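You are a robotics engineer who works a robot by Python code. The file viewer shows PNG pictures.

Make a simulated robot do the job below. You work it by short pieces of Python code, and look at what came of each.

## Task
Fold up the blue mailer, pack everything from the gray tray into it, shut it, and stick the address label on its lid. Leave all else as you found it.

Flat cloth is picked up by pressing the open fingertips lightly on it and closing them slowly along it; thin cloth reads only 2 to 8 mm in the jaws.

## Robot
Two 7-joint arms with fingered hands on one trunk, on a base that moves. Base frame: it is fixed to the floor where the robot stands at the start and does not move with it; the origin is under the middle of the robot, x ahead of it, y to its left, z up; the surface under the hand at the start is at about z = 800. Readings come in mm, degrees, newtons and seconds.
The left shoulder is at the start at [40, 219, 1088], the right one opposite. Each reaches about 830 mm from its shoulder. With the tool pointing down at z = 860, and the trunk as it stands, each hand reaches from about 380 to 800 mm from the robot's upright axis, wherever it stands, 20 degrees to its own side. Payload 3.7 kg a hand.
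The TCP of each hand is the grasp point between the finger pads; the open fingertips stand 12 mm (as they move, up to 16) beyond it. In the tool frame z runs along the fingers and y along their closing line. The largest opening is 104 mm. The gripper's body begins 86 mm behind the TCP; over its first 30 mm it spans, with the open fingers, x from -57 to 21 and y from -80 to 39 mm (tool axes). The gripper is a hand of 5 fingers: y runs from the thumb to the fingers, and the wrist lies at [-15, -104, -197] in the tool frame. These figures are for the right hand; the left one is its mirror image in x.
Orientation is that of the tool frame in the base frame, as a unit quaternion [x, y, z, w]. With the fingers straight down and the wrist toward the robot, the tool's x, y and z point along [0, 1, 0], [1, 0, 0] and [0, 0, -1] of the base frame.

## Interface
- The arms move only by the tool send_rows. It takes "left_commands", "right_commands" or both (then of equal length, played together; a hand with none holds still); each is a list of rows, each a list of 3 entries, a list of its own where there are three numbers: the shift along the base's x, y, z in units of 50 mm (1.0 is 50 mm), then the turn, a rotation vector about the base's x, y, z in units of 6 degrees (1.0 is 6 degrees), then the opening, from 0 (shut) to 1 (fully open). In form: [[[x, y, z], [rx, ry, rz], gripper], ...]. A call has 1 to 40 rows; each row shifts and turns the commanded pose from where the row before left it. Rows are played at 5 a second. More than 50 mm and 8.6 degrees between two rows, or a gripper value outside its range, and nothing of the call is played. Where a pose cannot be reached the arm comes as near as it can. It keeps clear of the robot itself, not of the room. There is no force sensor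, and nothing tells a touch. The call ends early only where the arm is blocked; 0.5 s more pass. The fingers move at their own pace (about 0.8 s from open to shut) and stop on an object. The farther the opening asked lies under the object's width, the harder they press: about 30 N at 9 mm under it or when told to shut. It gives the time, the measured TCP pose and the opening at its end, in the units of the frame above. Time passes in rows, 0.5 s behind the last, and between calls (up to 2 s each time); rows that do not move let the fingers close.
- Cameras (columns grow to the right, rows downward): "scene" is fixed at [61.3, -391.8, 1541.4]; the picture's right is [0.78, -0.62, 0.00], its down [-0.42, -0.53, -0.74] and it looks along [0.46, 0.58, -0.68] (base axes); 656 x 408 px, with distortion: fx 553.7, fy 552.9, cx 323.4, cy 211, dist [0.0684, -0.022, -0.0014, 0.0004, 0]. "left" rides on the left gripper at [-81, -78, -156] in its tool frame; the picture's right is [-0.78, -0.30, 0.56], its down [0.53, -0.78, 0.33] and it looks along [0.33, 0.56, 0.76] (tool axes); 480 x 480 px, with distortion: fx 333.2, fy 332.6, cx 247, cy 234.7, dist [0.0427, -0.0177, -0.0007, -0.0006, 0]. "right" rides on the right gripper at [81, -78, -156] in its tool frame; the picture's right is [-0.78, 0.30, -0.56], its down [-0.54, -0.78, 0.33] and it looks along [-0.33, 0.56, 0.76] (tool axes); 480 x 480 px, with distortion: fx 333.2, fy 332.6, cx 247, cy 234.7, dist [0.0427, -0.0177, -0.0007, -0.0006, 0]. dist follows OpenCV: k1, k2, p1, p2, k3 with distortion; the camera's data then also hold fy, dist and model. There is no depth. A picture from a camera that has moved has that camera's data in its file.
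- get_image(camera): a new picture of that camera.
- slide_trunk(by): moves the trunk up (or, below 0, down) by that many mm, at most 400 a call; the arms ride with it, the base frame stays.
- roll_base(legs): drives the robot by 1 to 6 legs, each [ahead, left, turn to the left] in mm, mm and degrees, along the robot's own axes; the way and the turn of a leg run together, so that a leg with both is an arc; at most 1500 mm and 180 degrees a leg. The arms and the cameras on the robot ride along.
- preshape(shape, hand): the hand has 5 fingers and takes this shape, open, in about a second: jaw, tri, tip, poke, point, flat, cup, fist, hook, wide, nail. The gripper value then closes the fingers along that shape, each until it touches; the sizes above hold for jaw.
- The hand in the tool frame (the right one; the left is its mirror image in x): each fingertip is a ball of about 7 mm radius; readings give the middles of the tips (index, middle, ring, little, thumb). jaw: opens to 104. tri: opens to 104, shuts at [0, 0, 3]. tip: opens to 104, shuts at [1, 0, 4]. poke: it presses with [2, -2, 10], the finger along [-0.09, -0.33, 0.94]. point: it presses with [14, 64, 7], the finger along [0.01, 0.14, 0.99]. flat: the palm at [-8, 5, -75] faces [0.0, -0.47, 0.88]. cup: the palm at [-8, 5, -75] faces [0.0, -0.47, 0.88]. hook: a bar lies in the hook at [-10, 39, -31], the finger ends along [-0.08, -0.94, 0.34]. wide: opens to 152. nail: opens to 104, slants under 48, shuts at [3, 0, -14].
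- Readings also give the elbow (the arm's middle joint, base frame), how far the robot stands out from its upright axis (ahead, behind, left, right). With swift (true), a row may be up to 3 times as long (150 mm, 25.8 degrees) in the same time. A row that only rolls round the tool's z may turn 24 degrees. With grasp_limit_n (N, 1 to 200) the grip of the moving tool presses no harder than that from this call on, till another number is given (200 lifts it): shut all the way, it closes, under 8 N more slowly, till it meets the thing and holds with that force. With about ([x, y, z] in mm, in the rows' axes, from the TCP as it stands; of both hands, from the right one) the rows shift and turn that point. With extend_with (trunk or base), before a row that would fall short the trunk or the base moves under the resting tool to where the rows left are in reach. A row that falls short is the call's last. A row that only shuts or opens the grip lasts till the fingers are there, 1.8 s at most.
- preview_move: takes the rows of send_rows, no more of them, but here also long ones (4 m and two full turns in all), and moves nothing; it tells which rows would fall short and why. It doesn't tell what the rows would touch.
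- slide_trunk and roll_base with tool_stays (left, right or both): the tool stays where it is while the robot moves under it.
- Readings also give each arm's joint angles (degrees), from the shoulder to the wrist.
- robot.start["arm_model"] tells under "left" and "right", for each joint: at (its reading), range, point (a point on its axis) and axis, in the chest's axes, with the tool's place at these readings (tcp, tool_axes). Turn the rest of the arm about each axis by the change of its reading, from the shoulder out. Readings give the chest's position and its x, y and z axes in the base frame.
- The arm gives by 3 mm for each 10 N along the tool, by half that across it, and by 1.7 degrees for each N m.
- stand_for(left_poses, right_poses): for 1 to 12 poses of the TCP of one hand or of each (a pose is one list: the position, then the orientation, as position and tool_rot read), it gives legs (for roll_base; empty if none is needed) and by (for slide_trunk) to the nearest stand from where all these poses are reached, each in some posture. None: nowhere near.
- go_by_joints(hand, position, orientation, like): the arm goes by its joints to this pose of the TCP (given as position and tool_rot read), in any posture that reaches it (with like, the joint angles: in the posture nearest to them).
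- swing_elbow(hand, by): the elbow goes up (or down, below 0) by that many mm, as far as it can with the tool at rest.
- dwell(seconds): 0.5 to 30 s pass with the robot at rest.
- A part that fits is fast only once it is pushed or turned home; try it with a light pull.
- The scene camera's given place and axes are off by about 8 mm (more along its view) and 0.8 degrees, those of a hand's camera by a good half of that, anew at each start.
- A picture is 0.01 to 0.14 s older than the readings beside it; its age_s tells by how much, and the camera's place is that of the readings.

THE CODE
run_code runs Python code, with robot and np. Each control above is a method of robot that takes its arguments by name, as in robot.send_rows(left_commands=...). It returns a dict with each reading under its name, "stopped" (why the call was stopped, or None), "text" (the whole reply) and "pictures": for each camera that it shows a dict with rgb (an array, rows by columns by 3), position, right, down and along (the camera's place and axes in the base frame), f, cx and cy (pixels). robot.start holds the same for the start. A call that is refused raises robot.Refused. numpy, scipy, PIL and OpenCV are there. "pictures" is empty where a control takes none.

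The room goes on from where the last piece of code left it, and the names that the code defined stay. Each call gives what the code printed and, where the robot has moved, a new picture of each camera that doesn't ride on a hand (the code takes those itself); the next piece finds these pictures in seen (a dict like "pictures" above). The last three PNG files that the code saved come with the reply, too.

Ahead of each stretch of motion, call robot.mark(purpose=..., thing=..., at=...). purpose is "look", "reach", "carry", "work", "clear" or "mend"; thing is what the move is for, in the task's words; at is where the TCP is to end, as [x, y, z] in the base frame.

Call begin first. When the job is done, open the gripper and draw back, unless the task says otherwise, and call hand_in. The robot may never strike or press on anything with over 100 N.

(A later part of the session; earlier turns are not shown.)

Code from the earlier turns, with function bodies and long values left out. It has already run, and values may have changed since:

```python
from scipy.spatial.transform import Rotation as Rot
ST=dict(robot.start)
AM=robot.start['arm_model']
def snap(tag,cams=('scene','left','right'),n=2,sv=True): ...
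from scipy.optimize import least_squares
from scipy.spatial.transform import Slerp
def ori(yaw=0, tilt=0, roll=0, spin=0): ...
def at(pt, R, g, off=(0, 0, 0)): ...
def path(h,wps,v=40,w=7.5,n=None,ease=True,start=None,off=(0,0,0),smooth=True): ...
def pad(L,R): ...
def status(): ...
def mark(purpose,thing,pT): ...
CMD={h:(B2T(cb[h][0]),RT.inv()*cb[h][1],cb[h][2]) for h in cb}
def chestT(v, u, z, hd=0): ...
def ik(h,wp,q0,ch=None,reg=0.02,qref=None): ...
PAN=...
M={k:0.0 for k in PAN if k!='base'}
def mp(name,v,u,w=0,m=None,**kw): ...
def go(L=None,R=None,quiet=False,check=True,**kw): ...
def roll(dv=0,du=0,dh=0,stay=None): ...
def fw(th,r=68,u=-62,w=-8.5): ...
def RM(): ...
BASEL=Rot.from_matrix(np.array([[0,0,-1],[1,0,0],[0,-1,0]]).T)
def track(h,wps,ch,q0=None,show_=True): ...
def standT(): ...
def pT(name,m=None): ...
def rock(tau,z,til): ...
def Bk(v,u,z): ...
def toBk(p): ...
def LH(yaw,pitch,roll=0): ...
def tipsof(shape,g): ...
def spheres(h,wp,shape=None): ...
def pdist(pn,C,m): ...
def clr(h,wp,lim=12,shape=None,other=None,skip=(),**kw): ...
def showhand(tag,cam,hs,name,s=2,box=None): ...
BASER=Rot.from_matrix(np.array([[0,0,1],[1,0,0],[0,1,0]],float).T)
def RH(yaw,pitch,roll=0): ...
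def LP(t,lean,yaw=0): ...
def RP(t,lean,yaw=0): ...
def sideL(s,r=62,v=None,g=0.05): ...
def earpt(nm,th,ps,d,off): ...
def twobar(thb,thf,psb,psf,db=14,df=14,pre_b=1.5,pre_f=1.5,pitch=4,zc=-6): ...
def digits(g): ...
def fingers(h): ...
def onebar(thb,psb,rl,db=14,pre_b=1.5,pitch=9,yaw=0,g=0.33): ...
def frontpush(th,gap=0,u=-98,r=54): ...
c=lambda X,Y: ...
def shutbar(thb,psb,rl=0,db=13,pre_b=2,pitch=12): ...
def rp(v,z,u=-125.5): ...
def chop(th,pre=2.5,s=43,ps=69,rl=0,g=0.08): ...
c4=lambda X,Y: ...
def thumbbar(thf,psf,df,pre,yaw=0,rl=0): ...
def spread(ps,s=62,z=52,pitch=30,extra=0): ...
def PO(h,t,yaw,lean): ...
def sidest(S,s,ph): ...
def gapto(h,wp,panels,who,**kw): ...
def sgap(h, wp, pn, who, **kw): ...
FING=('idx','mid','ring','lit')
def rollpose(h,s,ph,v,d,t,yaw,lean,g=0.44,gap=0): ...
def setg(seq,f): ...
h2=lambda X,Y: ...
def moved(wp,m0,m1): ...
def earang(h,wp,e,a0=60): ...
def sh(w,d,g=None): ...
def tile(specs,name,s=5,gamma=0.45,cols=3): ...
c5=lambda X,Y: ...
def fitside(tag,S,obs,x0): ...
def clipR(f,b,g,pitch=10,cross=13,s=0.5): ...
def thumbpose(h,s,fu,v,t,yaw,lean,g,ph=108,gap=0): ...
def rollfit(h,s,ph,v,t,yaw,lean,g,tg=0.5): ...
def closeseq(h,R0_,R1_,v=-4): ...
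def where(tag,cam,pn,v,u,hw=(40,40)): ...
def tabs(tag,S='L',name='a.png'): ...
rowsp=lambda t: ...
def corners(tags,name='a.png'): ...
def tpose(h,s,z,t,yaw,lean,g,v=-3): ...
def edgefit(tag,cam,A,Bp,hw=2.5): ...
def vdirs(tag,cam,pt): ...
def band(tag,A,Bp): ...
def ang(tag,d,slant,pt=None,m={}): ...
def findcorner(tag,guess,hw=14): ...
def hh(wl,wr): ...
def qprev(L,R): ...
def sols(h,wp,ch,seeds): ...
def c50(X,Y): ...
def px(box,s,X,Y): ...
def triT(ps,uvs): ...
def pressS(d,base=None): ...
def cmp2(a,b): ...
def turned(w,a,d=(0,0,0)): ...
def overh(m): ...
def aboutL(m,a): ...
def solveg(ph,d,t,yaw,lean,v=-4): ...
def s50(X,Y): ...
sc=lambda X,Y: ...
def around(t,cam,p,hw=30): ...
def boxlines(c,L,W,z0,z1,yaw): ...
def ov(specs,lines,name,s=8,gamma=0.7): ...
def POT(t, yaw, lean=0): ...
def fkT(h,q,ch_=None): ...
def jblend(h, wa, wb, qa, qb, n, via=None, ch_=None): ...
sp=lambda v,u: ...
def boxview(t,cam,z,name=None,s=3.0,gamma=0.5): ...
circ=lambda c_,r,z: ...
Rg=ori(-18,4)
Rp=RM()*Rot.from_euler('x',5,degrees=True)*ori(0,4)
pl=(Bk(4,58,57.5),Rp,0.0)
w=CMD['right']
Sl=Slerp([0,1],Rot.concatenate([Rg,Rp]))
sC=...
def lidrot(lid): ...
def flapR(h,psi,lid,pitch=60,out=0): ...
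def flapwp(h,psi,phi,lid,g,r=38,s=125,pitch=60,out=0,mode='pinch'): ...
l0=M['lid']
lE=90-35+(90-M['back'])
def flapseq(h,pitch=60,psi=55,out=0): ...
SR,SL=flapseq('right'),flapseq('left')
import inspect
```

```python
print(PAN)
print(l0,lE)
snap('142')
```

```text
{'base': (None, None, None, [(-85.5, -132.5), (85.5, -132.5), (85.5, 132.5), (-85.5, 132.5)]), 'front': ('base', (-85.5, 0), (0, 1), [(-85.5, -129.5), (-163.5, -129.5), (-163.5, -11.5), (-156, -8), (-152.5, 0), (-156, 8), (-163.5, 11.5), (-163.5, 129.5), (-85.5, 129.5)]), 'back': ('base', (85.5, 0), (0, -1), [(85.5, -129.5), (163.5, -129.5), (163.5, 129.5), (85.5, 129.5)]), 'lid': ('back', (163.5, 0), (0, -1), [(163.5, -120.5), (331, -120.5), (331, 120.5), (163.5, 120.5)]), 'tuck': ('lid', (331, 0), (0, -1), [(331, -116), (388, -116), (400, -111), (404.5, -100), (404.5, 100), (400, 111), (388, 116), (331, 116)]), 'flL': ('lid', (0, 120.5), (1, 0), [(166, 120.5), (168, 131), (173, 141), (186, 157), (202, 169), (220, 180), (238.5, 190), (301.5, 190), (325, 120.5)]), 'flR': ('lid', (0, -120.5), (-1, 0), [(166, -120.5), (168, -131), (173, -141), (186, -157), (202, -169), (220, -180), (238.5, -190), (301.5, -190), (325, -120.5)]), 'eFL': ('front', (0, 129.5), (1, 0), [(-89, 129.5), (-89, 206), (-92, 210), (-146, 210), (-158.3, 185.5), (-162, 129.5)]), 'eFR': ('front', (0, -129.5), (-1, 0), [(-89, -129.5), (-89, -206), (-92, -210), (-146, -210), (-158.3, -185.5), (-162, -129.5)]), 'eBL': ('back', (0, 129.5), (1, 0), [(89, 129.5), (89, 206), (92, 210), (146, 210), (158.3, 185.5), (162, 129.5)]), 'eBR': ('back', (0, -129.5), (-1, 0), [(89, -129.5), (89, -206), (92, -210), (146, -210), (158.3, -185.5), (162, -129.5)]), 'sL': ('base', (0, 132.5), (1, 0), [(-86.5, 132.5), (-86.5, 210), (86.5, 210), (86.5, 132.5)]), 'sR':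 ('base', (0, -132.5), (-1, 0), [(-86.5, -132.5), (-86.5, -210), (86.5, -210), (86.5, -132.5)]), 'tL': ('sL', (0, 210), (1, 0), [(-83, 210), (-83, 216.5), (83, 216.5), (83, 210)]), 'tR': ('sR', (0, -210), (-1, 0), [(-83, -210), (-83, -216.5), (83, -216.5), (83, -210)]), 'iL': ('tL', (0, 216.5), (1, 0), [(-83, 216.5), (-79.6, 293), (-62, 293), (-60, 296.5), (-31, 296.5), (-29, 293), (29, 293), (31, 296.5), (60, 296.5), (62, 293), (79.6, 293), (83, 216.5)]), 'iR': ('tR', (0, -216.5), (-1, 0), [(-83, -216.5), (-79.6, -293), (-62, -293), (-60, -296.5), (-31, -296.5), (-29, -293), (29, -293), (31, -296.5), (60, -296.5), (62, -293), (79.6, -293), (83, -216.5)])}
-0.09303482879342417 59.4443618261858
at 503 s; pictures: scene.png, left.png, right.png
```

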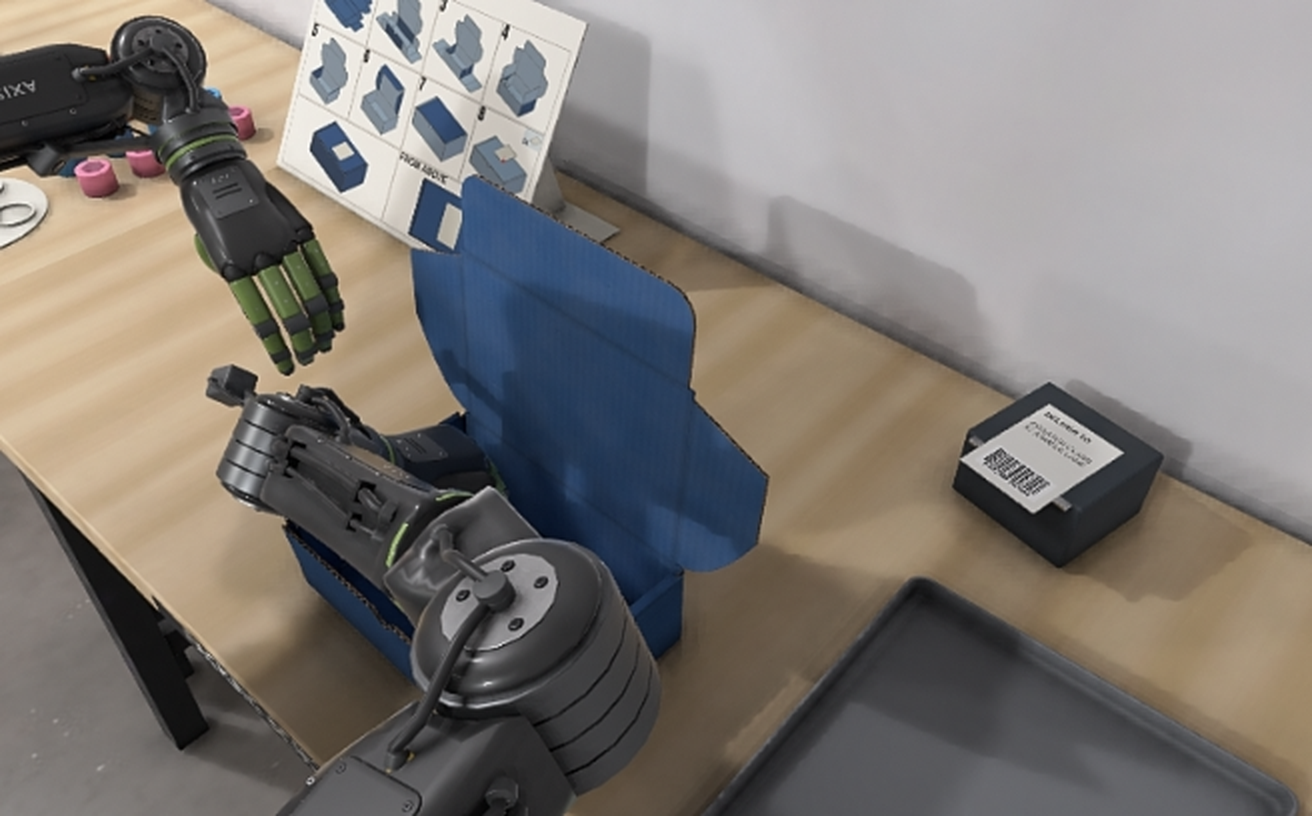

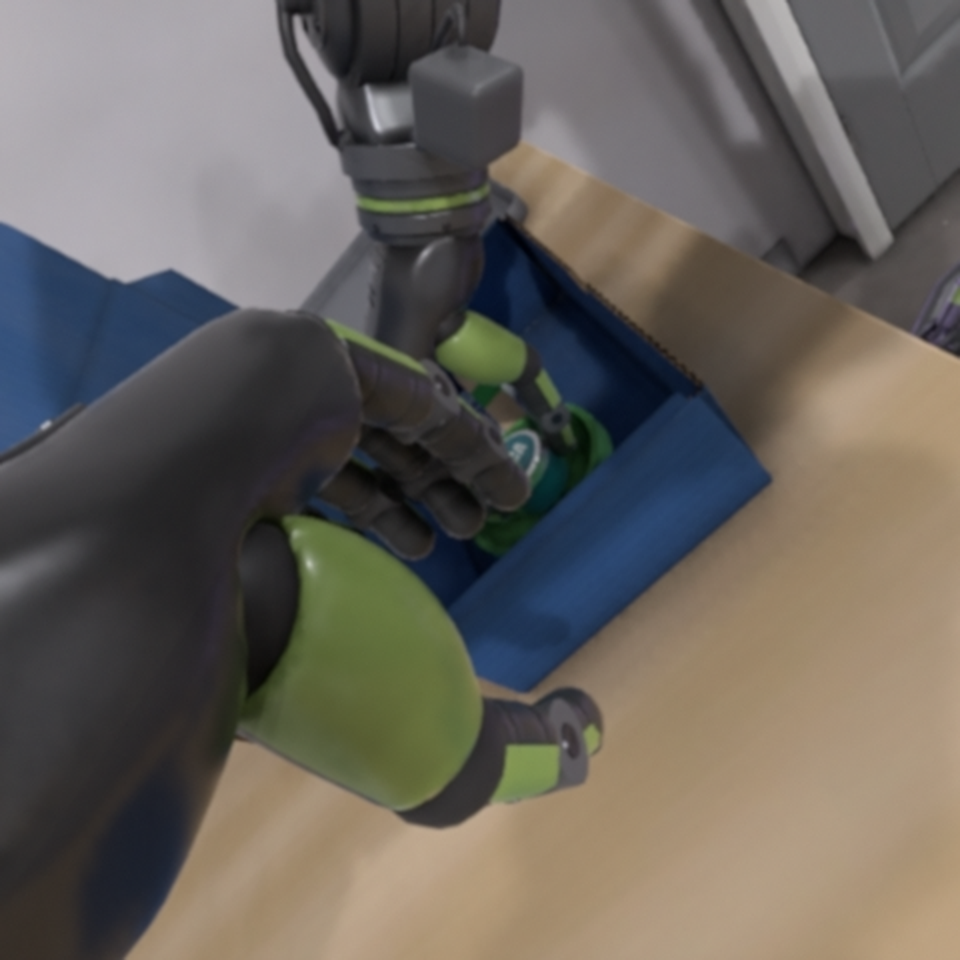

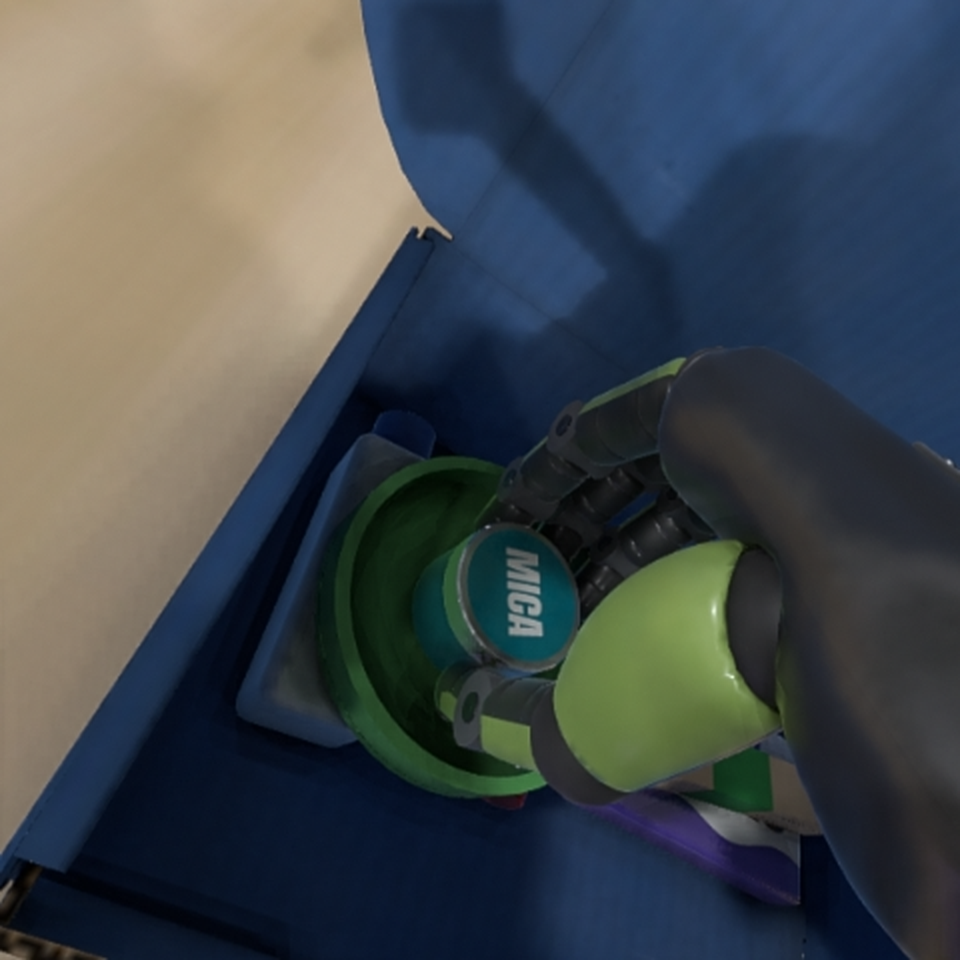

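```python
p,R,g=CMD['right']; print(toBk(p),g)
w1=(p,R,0.46); w2=(p+[0,0,25],R,0.46); w3=(p+[0,0,75],R,0.46)
Rr=[(p,R,0.40),w1,w1]+path('right',[w2,w3],v=25,start=w1)
mark('clear','mica jar',w3[0])
go(None,Rr)
snap('143');
```

```text
[ 4.  58.  57.5] 0.0
t 505.5 stopped None base [-184.6, -15.0, 11.6] chest z 1087.9
left T [-30.9 130.4 165.6] dev [0.2 3.  0.6] rot [-0.   0.2  0.4] w 52.1 q [106, 48, -112, 60, -27, 90, 82]
    idx [-45.5  99.6 168.3] mid [-28.8  95.6 169.1] thumb [-21.5 162.3 155.6] tool [-6.1, 33.4, 4.0] [0.2, -34.6, 2.9]
right T [-23.  -35.8 131.3] dev [ 1.2 -0.7 -1.2] rot [-0.4 -0.   0.6] w 47.5 q [105, 0, -102, 86, 64, -76, 97]
    idx [  8.6 -30.3 129.9] mid [  8.7 -49.  128.2] thumb [-53.8 -33.8 126.2] tool [7.0, 31.0, 4.2] [0.0, -31.2, 2.9]
at 505 s; pictures: scene, scene.png, left.png, right.png
```

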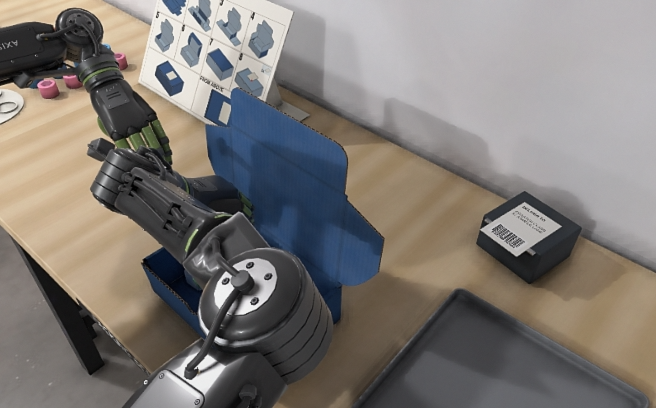

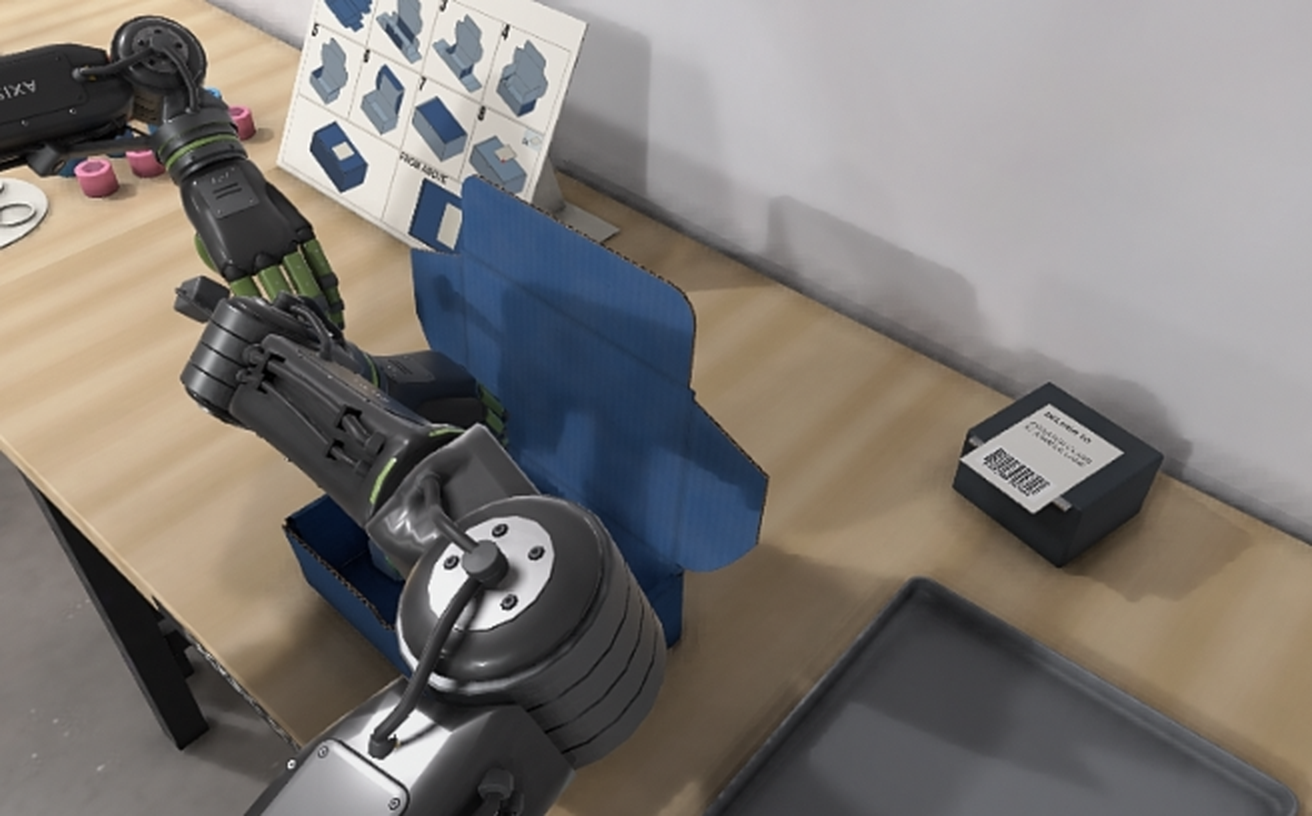

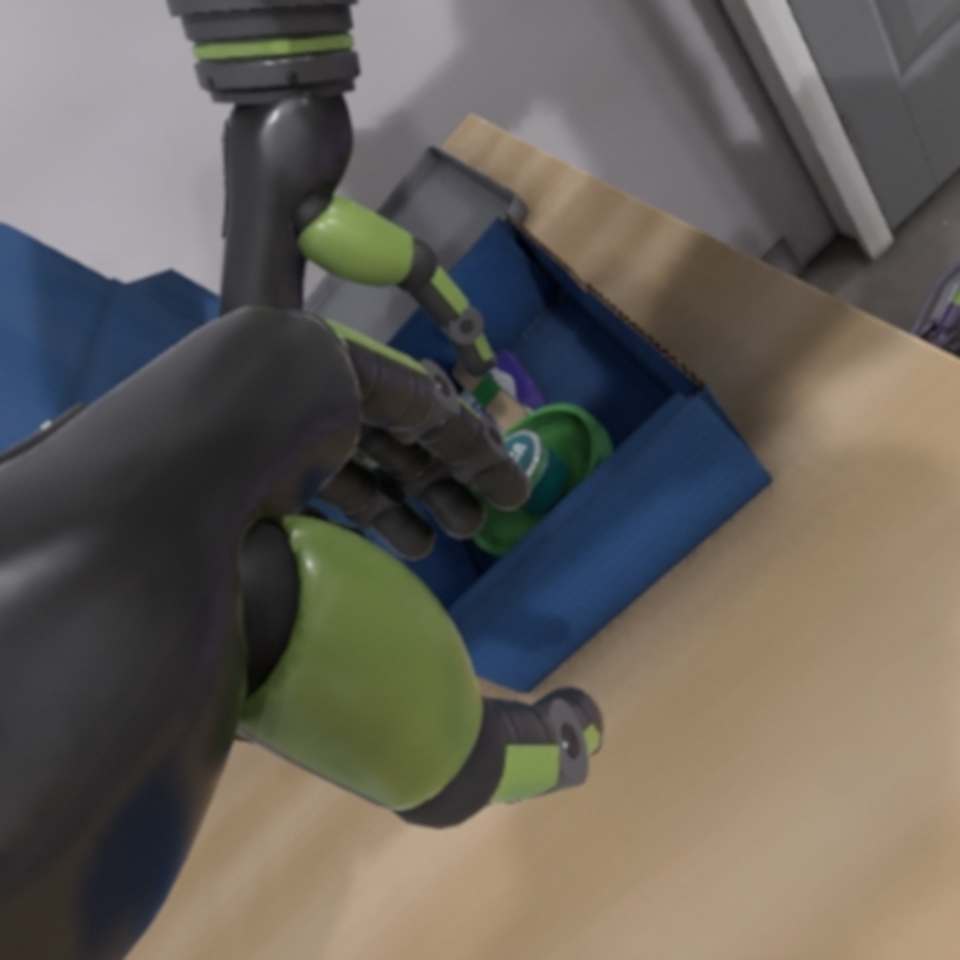

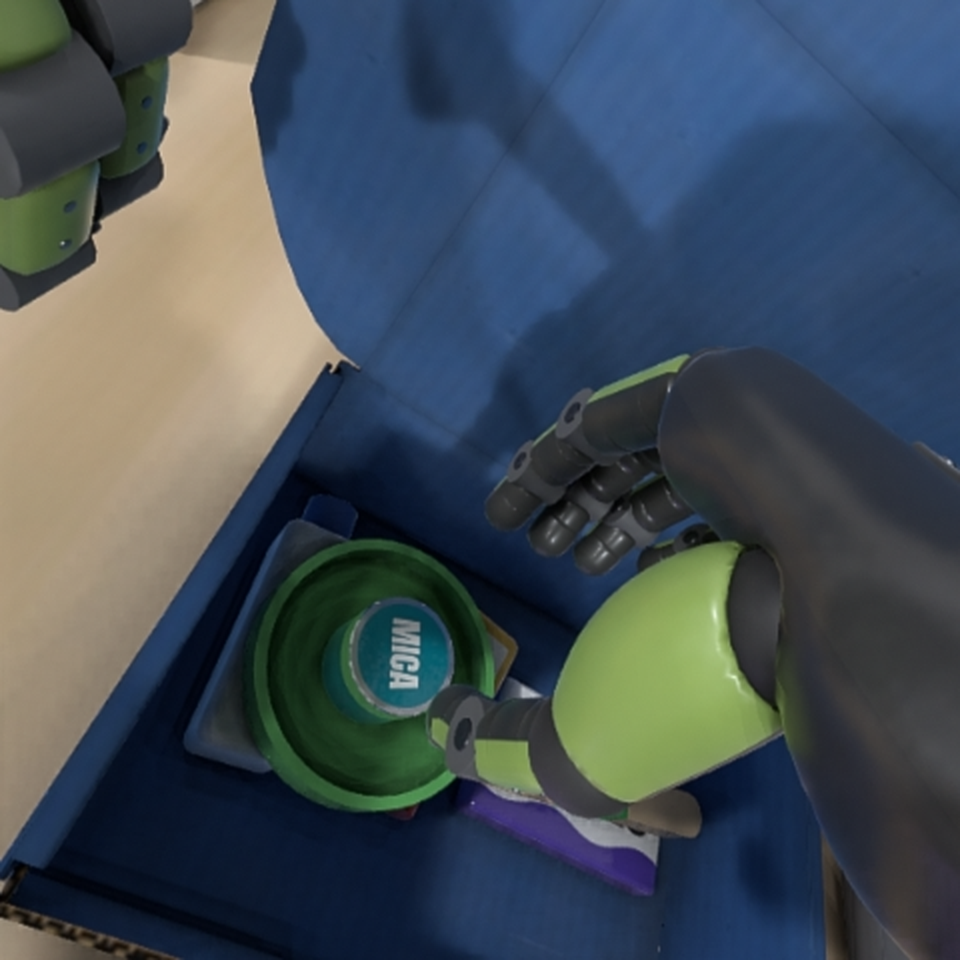

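```python
import time; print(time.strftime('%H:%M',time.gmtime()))
print('BASER',np.round(BASER.as_matrix(),2)); print('BASEL',np.round(BASEL.as_matrix(),2))
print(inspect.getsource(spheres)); print(FING)
for h in('left','right'): print(h,AM[h]['range'])
print(standT())
def fR(h,psi,pitch,rl=0):
    sg=1 if h=='left' else -1; B=(LH if h=='left' else RH)(0,pitch,0)
    return RM()*Rot.from_euler('y',-rl,degrees=True)*Rot.from_euler('z',sg*psi,degrees=True)*RM().inv()*B
def fw(h,psi,phi,lid,g,r=40,s=122,pitch=55,mode='push',rl=0):
    sg=1 if h=='left' else -1; F='flL' if h=='left' else 'flR'; R=fR(h,psi,pitch,rl); st={F:phi,'lid':lid}
    p=mp(F,163.5+s,sg*(120.5+r),0,**st)
    if mode=='pinch': return (p,R,g),st
    tip=tipsof('jaw',g)[0]*[-sg,1,1]; n=mp(F,163.5+s,sg*(120.5+r),-1,**st)-p; o=25
    for k in range(25): o-=0.8*gapto(h,at(p+n*o,R,g,tip),[F],FING,**st)
    return at(p+n*o,R,g,tip),st
def hyb(h,pitch=55,psi=50,pe=10,aE=40):
    S=[fw(h,a,a,l0,0,pitch=pitch,mode='pinch') for a in(0,psi/2,psi)]
    S+=[fw(h,psi-8,66,l0,0.45,pitch=pitch),fw(h,(psi+pe)/2-5,85,l0,0.8,pitch=pitch),fw(h,pe,97,l0,0.8,pitch=pitch)]
    lE_=180-M['back']-aE
    S+=[fw(h,pe,97,l0+(lE_-l0)*f,0.8,pitch=pitch) for f in(0.33,0.66,1)]
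    return S
for h in('right','left'):
    S=hyb(h)
    for w,st in S: print(h,np.round(toBk(w[0])),{k:round(v) for k,v in st.items()},clr(h,w,12,**st))
    track(h,[w for w,st in S],None,[80,20,-80,80,50,-60,60])
```

```text
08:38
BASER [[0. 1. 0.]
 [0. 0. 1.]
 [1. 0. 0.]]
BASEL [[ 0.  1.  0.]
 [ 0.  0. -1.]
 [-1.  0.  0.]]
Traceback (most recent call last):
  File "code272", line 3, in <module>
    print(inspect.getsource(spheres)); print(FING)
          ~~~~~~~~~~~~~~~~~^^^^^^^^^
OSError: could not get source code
at 505 s; pictures: none, as the robot has not moved
```

```python
print(FING)
N,C,r=spheres('right',(np.zeros(3),Rot.identity(),0.8))
for n,c,rr in zip(N,C,r): print(n,np.round(c),rr,end=' | ')
print()
for h in('left','right'): print(h,AM[h]['range'])
print(standT())
def fR(h,psi,pitch,rl=0):
    sg=1 if h=='left' else -1; B=(LH if h=='left' else RH)(0,pitch,0)
    return RM()*Rot.from_euler('y',-rl,degrees=True)*Rot.from_euler('z',sg*psi,degrees=True)*RM().inv()*B
def fw(h,psi,phi,lid,g,r=40,s=122,pitch=55,mode='push',rl=0):
    sg=1 if h=='left' else -1; F='flL' if h=='left' else 'flR'; R=fR(h,psi,pitch,rl); st={F:phi,'lid':lid}
    p=mp(F,163.5+s,sg*(120.5+r),0,**st)
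    if mode=='pinch': return (p,R,g),st
    tip=tipsof('jaw',g)[0]*[-sg,1,1]; n=mp(F,163.5+s,sg*(120.5+r),-1,**st)-p; o=25
    for k in range(25): o-=0.8*gapto(h,at(p+n*o,R,g,tip),[F],FING,**st)
    return at(p+n*o,R,g,tip),st
def hyb(h,pitch=55,psi=50,pe=10,aE=40):
    S=[fw(h,a,a,l0,0,pitch=pitch,mode='pinch') for a in(0,psi/2,psi)]
    S+=[fw(h,psi-8,66,l0,0.45,pitch=pitch),fw(h,(psi+pe)/2-5,85,l0,0.8,pitch=pitch),fw(h,pe,97,l0,0.8,pitch=pitch)]
    lE_=180-M['back']-aE
    S+=[fw(h,pe,97,l0+(lE_-l0)*f,0.8,pitch=pitch) for f in(0.33,0.66,1)]
    return S
for h in('right','left'):
    S=hyb(h)
    for w,st in S: print(h,np.round(toBk(w[0])),{k:round(v) for k,v in st.items()},clr(h,w,12,**st))
    track(h,[w for w,st in S],None,[80,20,-80,80,50,-60,60])
```

```text
('idx', 'mid', 'ring', 'lit')
idx0 [ 10.  31. -76.] 10.5 | idx1 [  9.  36. -63.] 9.916666666666666 | idx2 [  9.  40. -50.] 9.333333333333334 | idx3 [  8.  43. -36.] 8.75 | idx4 [  7.  45. -23.] 8.166666666666668 | idx5 [  7.  47. -10.] 7.583333333333334 | idx6 [ 6. 49.  3.] 7.0 | mid0 [-10.  31. -78.] 10.5 | mid1 [-10.  36. -64.] 9.916666666666666 | mid2 [-10.  40. -51.] 9.333333333333334 | mid3 [-10.  43. -37.] 8.75 | mid4 [-11.  45. -23.] 8.166666666666668 | mid5 [-11.  47. -10.] 7.583333333333334 | mid6 [-11.  49.   4.] 7.0 | ring0 [-29.  30. -80.] 10.5 | ring1 [-29.  35. -67.] 9.916666666666666 | ring2 [-29.  39. -53.] 9.333333333333334 | ring3 [-28.  43. -40.] 8.75 | ring4 [-28.  46. -27.] 8.166666666666668 | ring5 [-28.  48. -13.] 7.583333333333334 | ring6 [-28.  50.   0.] 7.0 | lit0 [-47.  26. -85.] 10.5 | lit1 [-46.  31. -74.] 9.916666666666666 | lit2 [-46.  36. -63.] 9.333333333333334 | lit3 [-45.  40. -51.] 8.75 | lit4 [-44.  43. -40.] 8.166666666666668 | lit5 [-44.  46. -29.] 7.583333333333334 | lit6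 [-43.  48. -18.] 7.0 | th0 [  0. -29. -90.] 20.0 | th1 [  0. -35. -75.] 20.0 | th2 [  0. -40. -59.] 18.0 | th3 [  0. -45. -44.] 12.0 | th4 [  0. -48. -29.] 10.5 | th5 [  0. -50. -13.] 9.5 | th6 [  0. -50.   2.] 7.0 | body [  0.  12. -92.] 21.0 | body [  -2.  -10. -108.] 23.0 | body [  -4.  -35. -125.] 25.0 | body [  -6.  -58. -145.] 27.0 | body [-18.  12. -92.] 21.0 | body [ -18.  -10. -108.] 23.0 | body [ -18.  -35. -125.] 25.0 | body [ -19.  -58. -145.] 27.0 | body [-36.  12. -92.] 21.0 | body [ -34.  -10. -108.] 23.0 | body [ -33.  -35. -125.] 25.0 | body [ -31.  -58. -145.] 27.0 | wr0 [ -15.  -80. -170.] 38.0 | wr [ -15. -104. -197.] 45.0 | cam [  86.  -86. -168.] 24.0 | cam2 [  50.  -90. -175.] 12.0 | 
left [[-66.0, 170.0], [-23.0, 147.0], [-147.0, 147.0], [2.0, 144.0], [-164.0, 164.0], [-115.0, 115.0], [-172.0, 172.0]]
right [[-66.0, 170.0], [-23.0, 147.0], [-147.0, 147.0], [2.0, 144.0], [-164.0, 164.0], [-115.0, 115.0], [-172.0, 172.0]]
(np.float64(-548.5540578109567), np.float64(-141.11141792293594), np.float64(-0.5107978737834138))
right [ 101. -160.  200.] {'flR': 0, 'lid': 0} flR:idx6 -1
right [  84. -157.  202.] {'flR': 25, 'lid': 0} flR:idx6 -1
right [  71. -146.  203.] {'flR': 50, 'lid': 0} flR:idx6 -1
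right [  41. -129.  202.] {'flR': 66, 'lid': 0} flR:idx6 0
right [  15. -118.  203.] {'flR': 85, 'lid': 0} flR:idx6 0
right [  12. -122.  203.] {'flR': 97, 'lid': 0} flR:idx6 0
right [ -25. -122.  187.] {'flR': 97, 'lid': 18} flR:idx6 0
right [ -56. -122.  161.] {'flR': 97, 'lid': 36} flR:idx6 -0
right [ -77. -122.  125.] {'flR': 97, 'lid': 54} flR:idx6 0
r [ 76  40 -56  90  69 -66  60] err 0.0 margin 49 elbow [-260. -551.  237.] wrist [ -53. -378.  353.]
r [ 70  34 -50 104  42 -86  92] err 0.0 margin 29 elbow [-250. -527.  209.] wrist [-109. -315.  355.]
r [  68   20  -49  106   21 -112  110] err 0.0 margin 3 elbow [-223. -456.  187.] wrist [-133. -233.  356.]
r [  63   18  -44  112   20 -113  103] err 0.0 margin 2 elbow [-230. -448.  163.] wrist [-162. -237.  355.]
r [  59   21  -37  118   30 -106   91] err 0.0 margin 9 elbow [-244. -466.  147.] wrist [-176. -271.  356.]
r [ 57  27 -33 116  43 -95  78] err 0.0 margin 20 elbow [-257. -494.  148.] wrist [-159. -312.  356.]
r [ 54  29 -34 124  42 -97  82] err 0.0 margin 18 elbow [-272. -505.  134.] wrist [-196. -310.  340.]
r [ 48  30 -35 131  39 -98  85] err 0.0 margin 13 elbow [-292. -512.  114.] wrist [-226. -308.  314.]
r [ 40  32 -36 136  34 -95  85] err 0.0 margin 8 elbow [-320. -518.   87.] wrist [-247. -307.  278.]
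left [101. 160. 200.] {'flL': 0, 'lid': 0} flL:idx6 -1
left [ 84. 157. 202.] {'flL': 25, 'lid': 0} flL:idx6 -1
left [ 71. 146. 203.] {'flL': 50, 'lid': 0} flL:idx6 -1, HAND:wr0-cam -10
left [ 41. 129. 202.] {'flL': 66, 'lid': 0} flL:idx6 -0, HAND:wr0-cam -18
left [ 15. 118. 203.] {'flL': 85, 'lid': 0} flL:idx6 -0, HAND:body-cam 0
left [ 12. 122. 203.] {'flL': 97, 'lid': 0} flL:idx6 0, HAND:body-cam 28
left [-25. 122. 187.] {'flL': 97, 'lid': 18} flL:idx6 0, HAND:body-cam 16
left [-56. 122. 161.] {'flL': 97, 'lid': 36} flL:idx6 0, HAND:cam-cam 23
left [-77. 122. 125.] {'flL': 97, 'lid': 54} flL:idx6 -0, HAND:cam-cam 26
l [ 75  44 -50  76  84 -67  33] err 0.0 margin 48 elbow [-270.  286.  238.] wrist [-17. 193. 353.]
l [ 68  46 -46  97  57 -74  73] err 0.0 margin 41 elbow [-285.  296.  217.] wrist [-81. 137. 355.]
l [ 66  37 -44 107  33 -97 100] err 0.0 margin 18 elbow [-260.  257.  195.] wrist [-115.   60.  356.]
l [ 61  38 -38 113  37 -97  94] err 0.0 margin 18 elbow [-271.  262.  178.] wrist [-143.   67.  355.]
l [ 58  43 -33 115  50 -88  80] err 0.0 margin 27 elbow [-293.  285.  174.] wrist [-152.  102.  356.]
l [ 58  47 -32 109  65 -79  62] err 0.0 margin 35 elbow [-305.  301.  183.] wrist [-130.  141.  356.]
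l [ 54  54 -33 118  66 -76  67] err 0.0 margin 26 elbow [-336.  326.  185.] wrist [-167.  143.  340.]
l [ 48  60 -34 125  65 -70  71] err 0.0 margin 19 elbow [-370.  348.  189.] wrist [-198.  145.  314.]
l [ 42  66 -37 130  61 -62  75] err 0.0 margin 14 elbow [-399.  363.  195.] wrist [-219.  147.  278.]
at 505 s; pictures: none, as the robot has not moved
```

```python
def tw(psi,th,lid,g,r=40,u=-88,pitch=55,yaw=0,mode='push'):
    R=RM()*Rot.from_euler('y',-psi,degrees=True)*RM().inv()*RH(yaw,pitch,0); st={'tuck':th,'lid':lid}
    p=mp('tuck',331+r,u,0,**st)
    if mode=='pinch': return (p,R,g),st
    tip=tipsof('jaw',g)[0]; n=mp('tuck',331+r,u,-1,**st)-p; o=25
    for k in range(25): o-=0.8*gapto('right',at(p+n*o,R,g,tip),['tuck'],FING,**st)
    return at(p+n*o,R,g,tip),st
def tseq(pitch=55,psi=45):
    S=[tw(a-4,a,l0,0,pitch=pitch,mode='pinch') for a in(0,psi/2,psi)]
    S+=[tw(psi-10,65,l0,0.45,pitch=pitch),tw(psi/2,86,l0,0.75,pitch=pitch),tw(10,103,l0,0.75,pitch=pitch)]
    return S
S=tseq()
for w,st in S: print(np.round(toBk(w[0])),{k:round(v) for k,v in st.items()},clr('right',w,14,**st))
track('right',[w for w,st in S],None,[80,20,-80,80,50,-60,60])
def cg(alpha,th,tilt,g=0.7,r=48,u=0,yaw=0):
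    lid=180-M['back']-alpha; st={'tuck':th,'lid':lid,'flL':88,'flR':88}
    R=RM()*ori(yaw,tilt); tip=tipsof('jaw',g)[4]
    p=mp('tuck',331+r,u,0,**st); n=mp('tuck',331+r,u,-1,**st)-p; o=25
    for k in range(25): o-=0.8*gapto('right',at(p+n*o,R,g,tip),['tuck'],('th',),**st)
    return at(p+n*o,R,g,tip),st
G=[cg(38,58,10),cg(38,80,10),cg(38,103,10),cg(24,103,22),cg(14,100,32)]
for w,st in G: print(np.round(toBk(w[0])),{k:round(v) for k,v in st.items()},clr('right',w,20,other=CMD['left'],**st),'fing-lid',round(gapto('right',w,['lid'],FING,**st)))
for v,u in[(-548,-141),(-620,-100),(-680,-100)]:
    print('stand',v,u); ch=chestT(v,u,1089,-0.5)
    track('right',[w for w,st in G],ch,[80,20,-80,80,50,-60,60])
    for pitch,psi in[(55,50),(45,45)]:
        for h in('right','left'):
            q,o=track(h,[w for w,st in hyb(h,pitch,psi)],ch,[80,20,-80,80,50,-60,60],False); print(pitch,psi,h,[(round(e),round(m)) for e,m in o])
```

```text
[108. -88. 286.] {'tuck': 0, 'lid': 0} tuck:idx6 -1
[ 92. -88. 284.] {'tuck': 22, 'lid': 0} tuck:idx6 -1
[ 79. -88. 276.] {'tuck': 45, 'lid': 0} tuck:idx6 -1
[ 52. -95. 260.] {'tuck': 65, 'lid': 0} tuck:ring6 0
[ 26. -95. 255.] {'tuck': 86, 'lid': 0} tuck:ring6 0
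[ 16. -95. 255.] {'tuck': 103, 'lid': 0} tuck:ring6 -0
r [ 88  24 -56  76  71 -77  63] err 0.0 margin 38 elbow [-213. -478.  293.] wrist [ -31. -307.  445.]
r [ 75  30 -49  99  47 -69  67] err 0.0 margin 45 elbow [-232. -506.  230.] wrist [-100. -302.  396.]
r [ 57  28 -40 113  21 -58  63] err 0.0 margin 31 elbow [-263. -501.  145.] wrist [-145. -299.  323.]
r [ 53  28 -35 118  25 -66  61] err 0.0 margin 26 elbow [-270. -498.  130.] wrist [-166. -305.  325.]
r [ 57  26 -34 119  35 -80  65] err 0.0 margin 25 elbow [-257. -492.  146.] wrist [-174. -304.  356.]
r [ 63  25 -34 114  46 -89  69] err 0.0 margin 26 elbow [-241. -488.  173.] wrist [-158. -305.  388.]
[-45.  -0. 183.] {'tuck': 58, 'lid': 56, 'flL': 88, 'flR': 88} lid:mid6 20, tuck:th6 -0 fing-lid 20
[-38.  -0. 166.] {'tuck': 80, 'lid': 56, 'flL': 88, 'flR': 88} lid:mid6 10, tuck:th6 0 fing-lid 10
[-25.  -0. 152.] {'tuck': 103, 'lid': 56, 'flL': 88, 'flR': 88} lid:mid6 8, tuck:th6 0 fing-lid 8
[-38.  -0. 120.] {'tuck': 103, 'lid': 70, 'flL': 88, 'flR': 88} lid:mid6 5, tuck:th6 -0 fing-lid 5
[-46.  -0.  97.] {'tuck': 100, 'lid': 80, 'flL': 88, 'flR': 88} front:th5 4, lid:mid6 5, tuck:th6 0 fing-lid 5
stand -548 -141
r [  85    5  -72  105   39 -111   84] err 0.0 margin 4 elbow [-195. -374.  267.] wrist [-214.  -96.  359.]
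r [  78    4  -69  104   32 -112   79] err 0.0 margin 3 elbow [-200. -369.  232.] wrist [-208.  -97.  342.]
r [  74    4  -66  102   27 -110   75] err 0.0 margin 5 elbow [-205. -366.  209.] wrist [-194.  -98.  328.]
r [  65    4  -73  111    7 -111   76] err 0.0 margin 4 elbow [-221. -369.  161.] wrist [-241.  -95.  264.]
r [  57    5  -78  113  -11 -109   76] err 0.0 margin 6 elbow [-242. -372.  123.] wrist [-271.  -93.  209.]
55 50 right [(0, 49), (0, 29), (0, 4), (0, 2), (0, 10), (0, 20), (0, 18), (0, 13), (0, 9)]
55 50 left [(0, 48), (0, 41), (0, 18), (0, 18), (0, 27), (0, 35), (0, 26), (0, 19), (0, 15)]
45 45 right [(0, 54), (0, 38), (0, 14), (0, 14), (0, 20), (0, 26), (0, 18), (0, 11), (0, 7)]
45 45 left [(0, 51), (0, 47), (0, 31), (0, 28), (0, 28), (0, 35), (0, 26), (0, 20), (0, 16)]
stand -620 -100
r [ 85  12 -72  96  40 -99  74] err 0.0 margin 16 elbow [-271. -370.  271.] wrist [-214.  -96.  359.]
r [  79   11  -68   95   33 -100   70] err 0.0 margin 15 elbow [-273. -364.  239.] wrist [-208.  -97.  342.]
r [ 75  10 -65  93  29 -98  67] err 0.0 margin 17 elbow [-276. -358.  219.] wrist [-194.  -98.  328.]
r [ 66  11 -68 103  10 -97  71] err 0.0 margin 18 elbow [-294. -367.  168.] wrist [-241.  -95.  264.]
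r [ 57  12 -71 107  -8 -95  72] err 0.0 margin 20 elbow [-316. -371.  126.] wrist [-271.  -93.  209.]
55 50 right [(0, 51), (0, 39), (0, 17), (0, 16), (0, 23), (0, 32), (0, 31), (0, 28), (0, 23)]
55 50 left [(0, 47), (0, 44), (0, 25), (0, 24), (0, 31), (0, 38), (0, 38), (0, 34), (0, 29)]
45 45 right [(0, 56), (0, 48), (0, 27), (0, 27), (0, 33), (0, 40), (0, 34), (0, 27), (0, 22)]
45 45 left [(0, 45), (0, 52), (0, 35), (0, 35), (0, 40), (0, 45), (0, 42), (0, 34), (0, 30)]
stand -680 -100
r [ 87   9 -73  81  40 -90  67] err 0.0 margin 25 elbow [-328. -355.  279.] wrist [-214.  -96.  359.]
r [ 82   8 -68  80  34 -90  64] err 0.0 margin 25 elbow [-330. -348.  252.] wrist [-208.  -97.  342.]
r [ 79   6 -65  77  30 -88  61] err 0.0 margin 27 elbow [-331. -340.  236.] wrist [-194.  -98.  328.]
r [ 69   9 -67  89  11 -87  67] err 0.0 margin 28 elbow [-347. -356.  182.] wrist [-241.  -95.  264.]
r [ 60  10 -69  94  -5 -84  71] err 0.0 margin 31 elbow [-367. -361.  140.] wrist [-271.  -93.  209.]
55 50 right [(0, 30), (0, 46), (0, 28), (0, 27), (0, 32), (0, 39), (0, 37), (0, 37), (0, 37)]
55 50 left [(14, 6), (36, 0), (61, 0), (82, 0), (88, 0), (70, 0), (98, 0), (122, 0), (138, 0)]
45 45 right [(0, 31), (0, 48), (0, 37), (0, 36), (0, 41), (0, 46), (0, 45), (0, 41), (0, 36)]
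45 45 left [(16, 6), (39, 0), (77, 0), (96, 0), (95, 0), (73, 0), (100, 0), (123, 0), (137, 0)]
at 505 s; pictures: none, as the robot has not moved
```

```python
PF=45; PSI=45
HL=hyb('left',PF,PSI); HR=hyb('right',PF,PSI)
for h,S in(('right',HR),('left',HL)):
    oth=HL if h=='right' else HR
    for (w,st),(w2,_) in zip(S,oth): print(h,np.round(toBk(w[0])),{k:round(v) for k,v in st.items()},clr(h,w,14,other=w2,**{**st,'tuck':57}))
wpL=HL[0][0]; preL=(wpL[0]-wpL[1].apply([0,0,70]),wpL[1],0.4)
print('preL',np.round(preL[0]),np.round(toBk(preL[0])))
W,qa,qb=jblend('left',CMD['left'],preL,ST['left_joint angles'],[75,44,-50,76,84,-67,33],14)
print(np.round(qa),np.round(qb))
for w in W: print(np.round(w[0]),np.round(w[1].apply([0,0,1]),2),np.round(w[1].apply([0,1,0]),2),clr('left',w,25))
```

```text
right [ 101. -160.  200.] {'flR': 0, 'lid': 0} flR:idx6 -1
right [  86. -157.  202.] {'flR': 22, 'lid': 0} flR:idx6 -1
right [  73. -149.  203.] {'flR': 45, 'lid': 0} flR:idx6 -1
right [  40. -131.  201.] {'flR': 66, 'lid': 0} flR:idx6 0
right [  15. -119.  202.] {'flR': 85, 'lid': 0} flR:idx6 0
right [  12. -122.  202.] {'flR': 97, 'lid': 0} flR:idx6 -0
right [ -25. -122.  186.] {'flR': 97, 'lid': 18} flR:idx6 -0
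right [ -56. -122.  160.] {'flR': 97, 'lid': 36} flR:idx6 -0
right [ -77. -122.  124.] {'flR': 97, 'lid': 54} flR:idx6 -0
left [101. 160. 200.] {'flL': 0, 'lid': 0} flL:idx6 -1
left [ 86. 157. 202.] {'flL': 22, 'lid': 0} flL:idx6 -1
left [ 73. 149. 203.] {'flL': 45, 'lid': 0} flL:idx6 -1
left [ 40. 131. 201.] {'flL': 66, 'lid': 0} flL:idx6 -0
left [ 15. 119. 202.] {'flL': 85, 'lid': 0} flL:idx6 -0
left [ 12. 122. 202.] {'flL': 97, 'lid': 0} flL:idx6 -0
left [-25. 122. 186.] {'flL': 97, 'lid': 18} flL:idx6 0
left [-56. 122. 160.] {'flL': 97, 'lid': 36} flL:idx6 0
left [-77. 122. 124.] {'flL': 97, 'lid': 54} flL:idx6 -0
preL [ 82. 111. 250.] [101. 210. 250.]
[ 106.   47. -111.   59.  -27.   90.   82.] [ 77.  45. -43.  65.  95. -72.  25.]
[ 13.  82. 200.] [ 0.2  -0.42 -0.89] [-0.22 -0.9   0.37] 
[ 55.  52. 246.] [ 0.38 -0.55 -0.74] [-0.17 -0.83  0.53] lid:mid6 19, tuck:ring6 5, flL:th6 13
[ 95.  42. 295.] [ 0.54 -0.61 -0.58] [-0.1  -0.73  0.68] tuck:idx6 -4
[130.  49. 340.] [ 0.67 -0.61 -0.43] [-0.02 -0.6   0.8 ] 
[161.  71. 374.] [ 0.77 -0.54 -0.34] [ 0.07 -0.45  0.89] 
[187. 101. 393.] [ 0.84 -0.46 -0.3 ] [ 0.18 -0.28  0.94] 
[206. 133. 394.] [ 0.87 -0.38 -0.32] [ 0.3  -0.11  0.95] 
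[218. 159. 380.] [ 0.85 -0.33 -0.4 ] [0.44 0.04 0.9 ] 
[221. 176. 355.] [ 0.8  -0.33 -0.51] [0.58 0.17 0.8 ] 
[214. 181. 324.] [ 0.7  -0.37 -0.61] [0.71 0.26 0.66] 
[196. 172. 293.] [ 0.56 -0.45 -0.7 ] [0.83 0.28 0.48] 
[168. 155. 269.] [ 0.38 -0.55 -0.74] [0.93 0.23 0.3 ] 
[129. 132. 254.] [ 0.17 -0.64 -0.75] [0.98 0.11 0.13] 
[ 82. 111. 250.] [-0.04 -0.71 -0.71] [ 1.   -0.06  0.  ]
at 505 s; pictures: none, as the robot has not moved
```

```python
n=18
W,qa,qb=jblend('left',CMD['left'],preL,ST['left_joint angles'],[75,44,-50,76,84,-67,33],n)
base=path('left',[(np.array([25,150,235.]),Slerp([0,1],Rot.concatenate([CMD['left'][1],preL[1]]))(0.3),0.47),(np.array([85,175,300.]),Slerp([0,1],Rot.concatenate([CMD['left'][1],preL[1]]))(0.65),0.43),preL],n=n,ease=False)
def mixR(A,B,k): return Slerp([0,1],Rot.concatenate([A,B]))(k)
for k in(0.6,0.8,1.0):
    L=[(b[0],mixR(b[1],w[1],k),b[2]) for b,w in zip(base,W)]
    st=[np.degrees((b[1]*a[1].inv()).magnitude()) for a,b in zip([CMD['left']]+L,L)]
    print('k',k,'max turn',round(max(st),1),'sum',round(sum(st)))
    q=np.array(ST['left_joint angles'],float)
    for w in L:
        q,e,el,wr=ik('left',w,q,None,0.02); print('  ',np.round(w[0]),np.round(q).astype(int),round(e,1),clr('left',w,25))
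```

```text
k 0.6 max turn 8.9 sum 144
   [-20. 132. 179.] [ 105   51 -109   60  -23   86   81] 0.0 
   [-10. 136. 193.] [ 104   54 -107   61  -19   81   80] 0.0 
   [  1. 140. 206.] [ 103   57 -105   63  -15   76   80] 0.0 
   [ 11. 144. 218.] [ 102   61 -103   66  -11   69   81] 0.0 
   [ 21. 148. 230.] [ 101   64 -102   70   -7   61   82] 0.0 
   [ 31. 153. 242.] [ 100   66 -101   74   -4   53   85] 0.0 
   [ 44. 158. 256.] [ 101   68 -101   77   -2   45   89] 0.0 
   [ 56. 163. 269.] [ 103   69 -103   80   -2   36   95] 0.0 
   [ 68. 168. 282.] [ 108   69 -107   81   -4   29  105] 0.0 
   [ 78. 172. 292.] [ 115   67 -114   82   -7   23  117] 0.0 
   [ 84. 174. 299.] [ 125   65 -125   83  -10   19  130] 0.0 
   [ 85. 175. 300.] [ 133   61 -136   83  -10   18  142] 0.0 
   [ 85. 172. 298.] [ 138   57 -144   82   -9   19  151] 0.0 
   [ 85. 165. 294.] [ 139   53 -147   80  -12   23  161] 0.0 
   [ 85. 155. 287.] [ 137   50 -147   77  -13   28  169] 0.0 
   [ 84. 142. 278.] [ 135   48 -147   73  -10   33  172] 0.0 
   [ 83. 127. 265.] [ 132   45 -147   69   -6   38  172] 0.0 
   [ 82. 111. 250.] [ 127   43 -144   65   -4   44  172] 0.0 
k 0.8 max turn 11.0 sum 168
   [-20. 132. 179.] [ 105   52 -108   61  -22   84   79] 0.0 
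   [-10. 136. 193.] [ 103   57 -105   64  -17   78   76] 0.0 
   [  1. 140. 206.] [ 100   61 -103   67  -12   71   73] 0.0 
   [ 11. 144. 218.] [  97   65 -100   72   -5   63   71] 0.0 
   [ 21. 148. 230.] [ 94  68 -98  76   2  55  68] 0.0 
   [ 31. 153. 242.] [ 92  71 -95  81   9  45  66] 0.0 
   [ 44. 158. 256.] [ 90  73 -93  86  16  35  64] 0.0 
   [ 56. 163. 269.] [ 88  74 -90  90  22  25  64] 0.0 
   [ 68. 168. 282.] [ 89  74 -88  93  26  14  66] 0.0 
   [ 78. 172. 292.] [ 96  73 -93  94  29   4  72] 0.0 
   [ 84. 174. 299.] [ 110   71 -108   95   37   -2   75] 0.0 
   [ 85. 175. 300.] [ 126   68 -126   95   51   -6   74] 0.0 
   [ 85. 172. 298.] [ 130   65 -129   93   82  -11   52] 0.1 
   [ 85. 165. 294.] [ 127   64 -123   90   99  -20   40] 0.0 
   [ 85. 155. 287.] [ 123   62 -118   85  111  -28   33] 0.0 
   [ 84. 142. 278.] [ 119   59 -113   79  121  -35   26] 0.0 
   [ 83. 127. 265.] [ 114   55 -109   73  130  -43   20] 0.0 
   [ 82. 111. 250.] [ 109   51 -105   65  137  -50   13] 0.0 
k 1.0 max turn 13.4 sum 193
   [-20. 132. 179.] [ 104   54 -107   63  -22   83   76] 0.0 
   [-10. 136. 193.] [ 101   59 -104   67  -15   76   71] 0.0 
   [  1. 140. 206.] [  96   64 -100   71   -7   68   65] 0.0 
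   [ 11. 144. 218.] [ 91  68 -97  75   3  60  58] 0.0 
   [ 21. 148. 230.] [ 86  71 -93  81  14  51  50] 0.0 
   [ 31. 153. 242.] [ 81  73 -89  86  27  43  41] 0.0 
   [ 44. 158. 256.] [ 76  74 -84  91  43  35  31] 0.0 
   [ 56. 163. 269.] [ 71  74 -77  96  62  26  17] 0.0 
   [ 68. 168. 282.] [ 71  74 -74 100  91  20  -6] 0.0 
   [ 78. 172. 292.] [ 83  74 -85 102 128  20 -33] 0.0 
   [ 84. 174. 299.] [ 97  73 -97 104 157  23 -51] 0.0 
   [ 85. 175. 300.] [ 135   65 -141  104  164   26  -35] 0.1 
   [ 85. 172. 298.] [ 139   61 -147  100  164   19  -25] 17.0 
   [ 85. 165. 294.] [ 138   59 -147   94  164    6  -17] 30.1 
   [ 85. 155. 287.] [ 142   55 -147   92   95  -12   62] 0.1 
   [ 84. 142. 278.] [ 130   57 -129   85  118  -26   36] 0.0 
   [ 83. 127. 265.] [ 120   55 -119   76  132  -37   22] 0.0 
   [ 82. 111. 250.] [ 112   51 -111   65  142  -49   10] 0.0
at 505 s; pictures: none, as the robot has not moved
```

```python
def wblend(h,Ps,Gs,qa,qb,ch_=None,pw=1.0):
    W=[]; q=np.array(qa,float); n=len(Ps); Q=[]
    for i,(p,g) in enumerate(zip(Ps,Gs)):
        f=(i+1)/n; qt=qa+(qb-qa)*f
        def res(x):
            qq=qt.copy(); qq[[0,1,3]]=x; return fkT(h,qq,ch_)[0]-p
        x=least_squares(res,q[[0,1,3]]).x; q=qt.copy(); q[[0,1,3]]=x
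        W.append((p,fkT(h,q,ch_)[1],g)); Q.append(q)
    return W,Q
qa=ik('left',CMD['left'],np.array(ST['left_joint angles'],float),None,0.03)[0]
for q3 in(-100,-75,-55):
    qb=ik('left',preL,np.array([95,48,q3,65,120,-58,18.]),None,0.03)[0]
    n=22
    b=path('left',[(np.array([25,160,225.]),CMD['left'][1],0.47),(np.array([80,175,280.]),CMD['left'][1],0.43),(preL[0],CMD['left'][1],0.4)],n=n,ease=False)
    L,Q=wblend('left',[x[0] for x in b],[x[2] for x in b],qa,qb); L[-1]=preL
    st=[np.degrees((y[1]*x[1].inv()).magnitude()) for x,y in zip([CMD['left']]+L,L)]
    print('q3',q3,np.round(qb),'max turn',round(max(st),1),'sum',round(sum(st)),[clr('left',w,25) for w in L if clr('left',w,25)])
    seq=L+[w for w,_ in HL]
    print(qprev(seq,None))
    qq=qb.copy(); qq[6]+=110; pr=fkT('left',qq); qq[6]-=55; pr0=fkT('left',qq)
    print('probe',qprev(L+[(pr0[0],pr0[1],0.4),(pr[0],pr[1],0.4)],None))
```

```text
q3 -100 [101.  52. -91.  65. 127. -54.  17.] max turn 12.2 sum 161 []
ok
probe ok
q3 -75 [ 94.  52. -78.  65. 118. -58.  20.] max turn 12.3 sum 161 []
ok
probe ok
q3 -55 [ 88.  50. -67.  65. 110. -62.  22.] max turn 12.4 sum 162 []
ok
probe ok
at 505 s; pictures: scene
```

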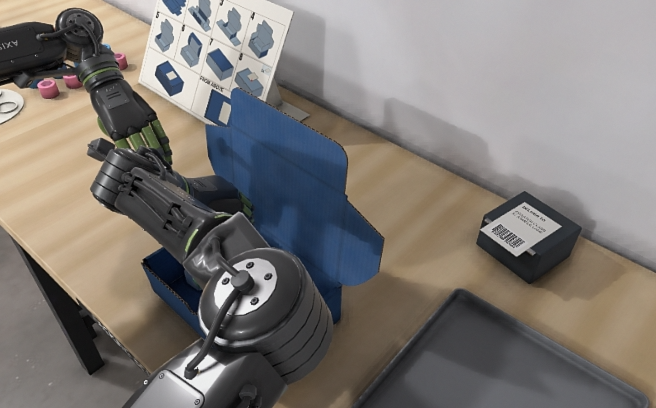

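```python
qb=ik('left',preL,np.array([95,48,-85,65,120,-58,18.]),None,0.03)[0]
L0,Q=wblend('left',[x[0] for x in b],[x[2] for x in b],qa,qb); L0[-1]=preL
L=path('left',L0,v=40,w=8.0)
TS=tseq(); wp=TS[0][0]
preT=(wp[0]-wp[1].apply([0,0,62]),wp[1],0.42)
R0_=CMD['right'][1]
Rr=path('right',[(Bk(5,10,225),mixR(R0_,wp[1],0.3),0.45),(Bk(45,-105,325),mixR(R0_,wp[1],0.75),0.42),sh(preT,[-8,-8,8]),(wp[0]-wp[1].apply([0,0,30]),wp[1],0.42),(wp[0],wp[1],0.36)],v=32,w=7)
print(len(L),len(Rr))
Lp,Rp=pad(L,Rr)
for a,c in zip(Lp,Rp):
    s1=clr('left',a,20,other=c); s2=clr('right',c,12,other=a)
    if s1 or s2: print(np.round(toBk(a[0])),np.round(toBk(c[0])),s1,'|',s2)
print(qprev(Lp,Rp))
print(qprev(None,Rr+[w for w,_ in TS]))
```

```text
22 15
ok
ok
at 505 s; pictures: scene
```

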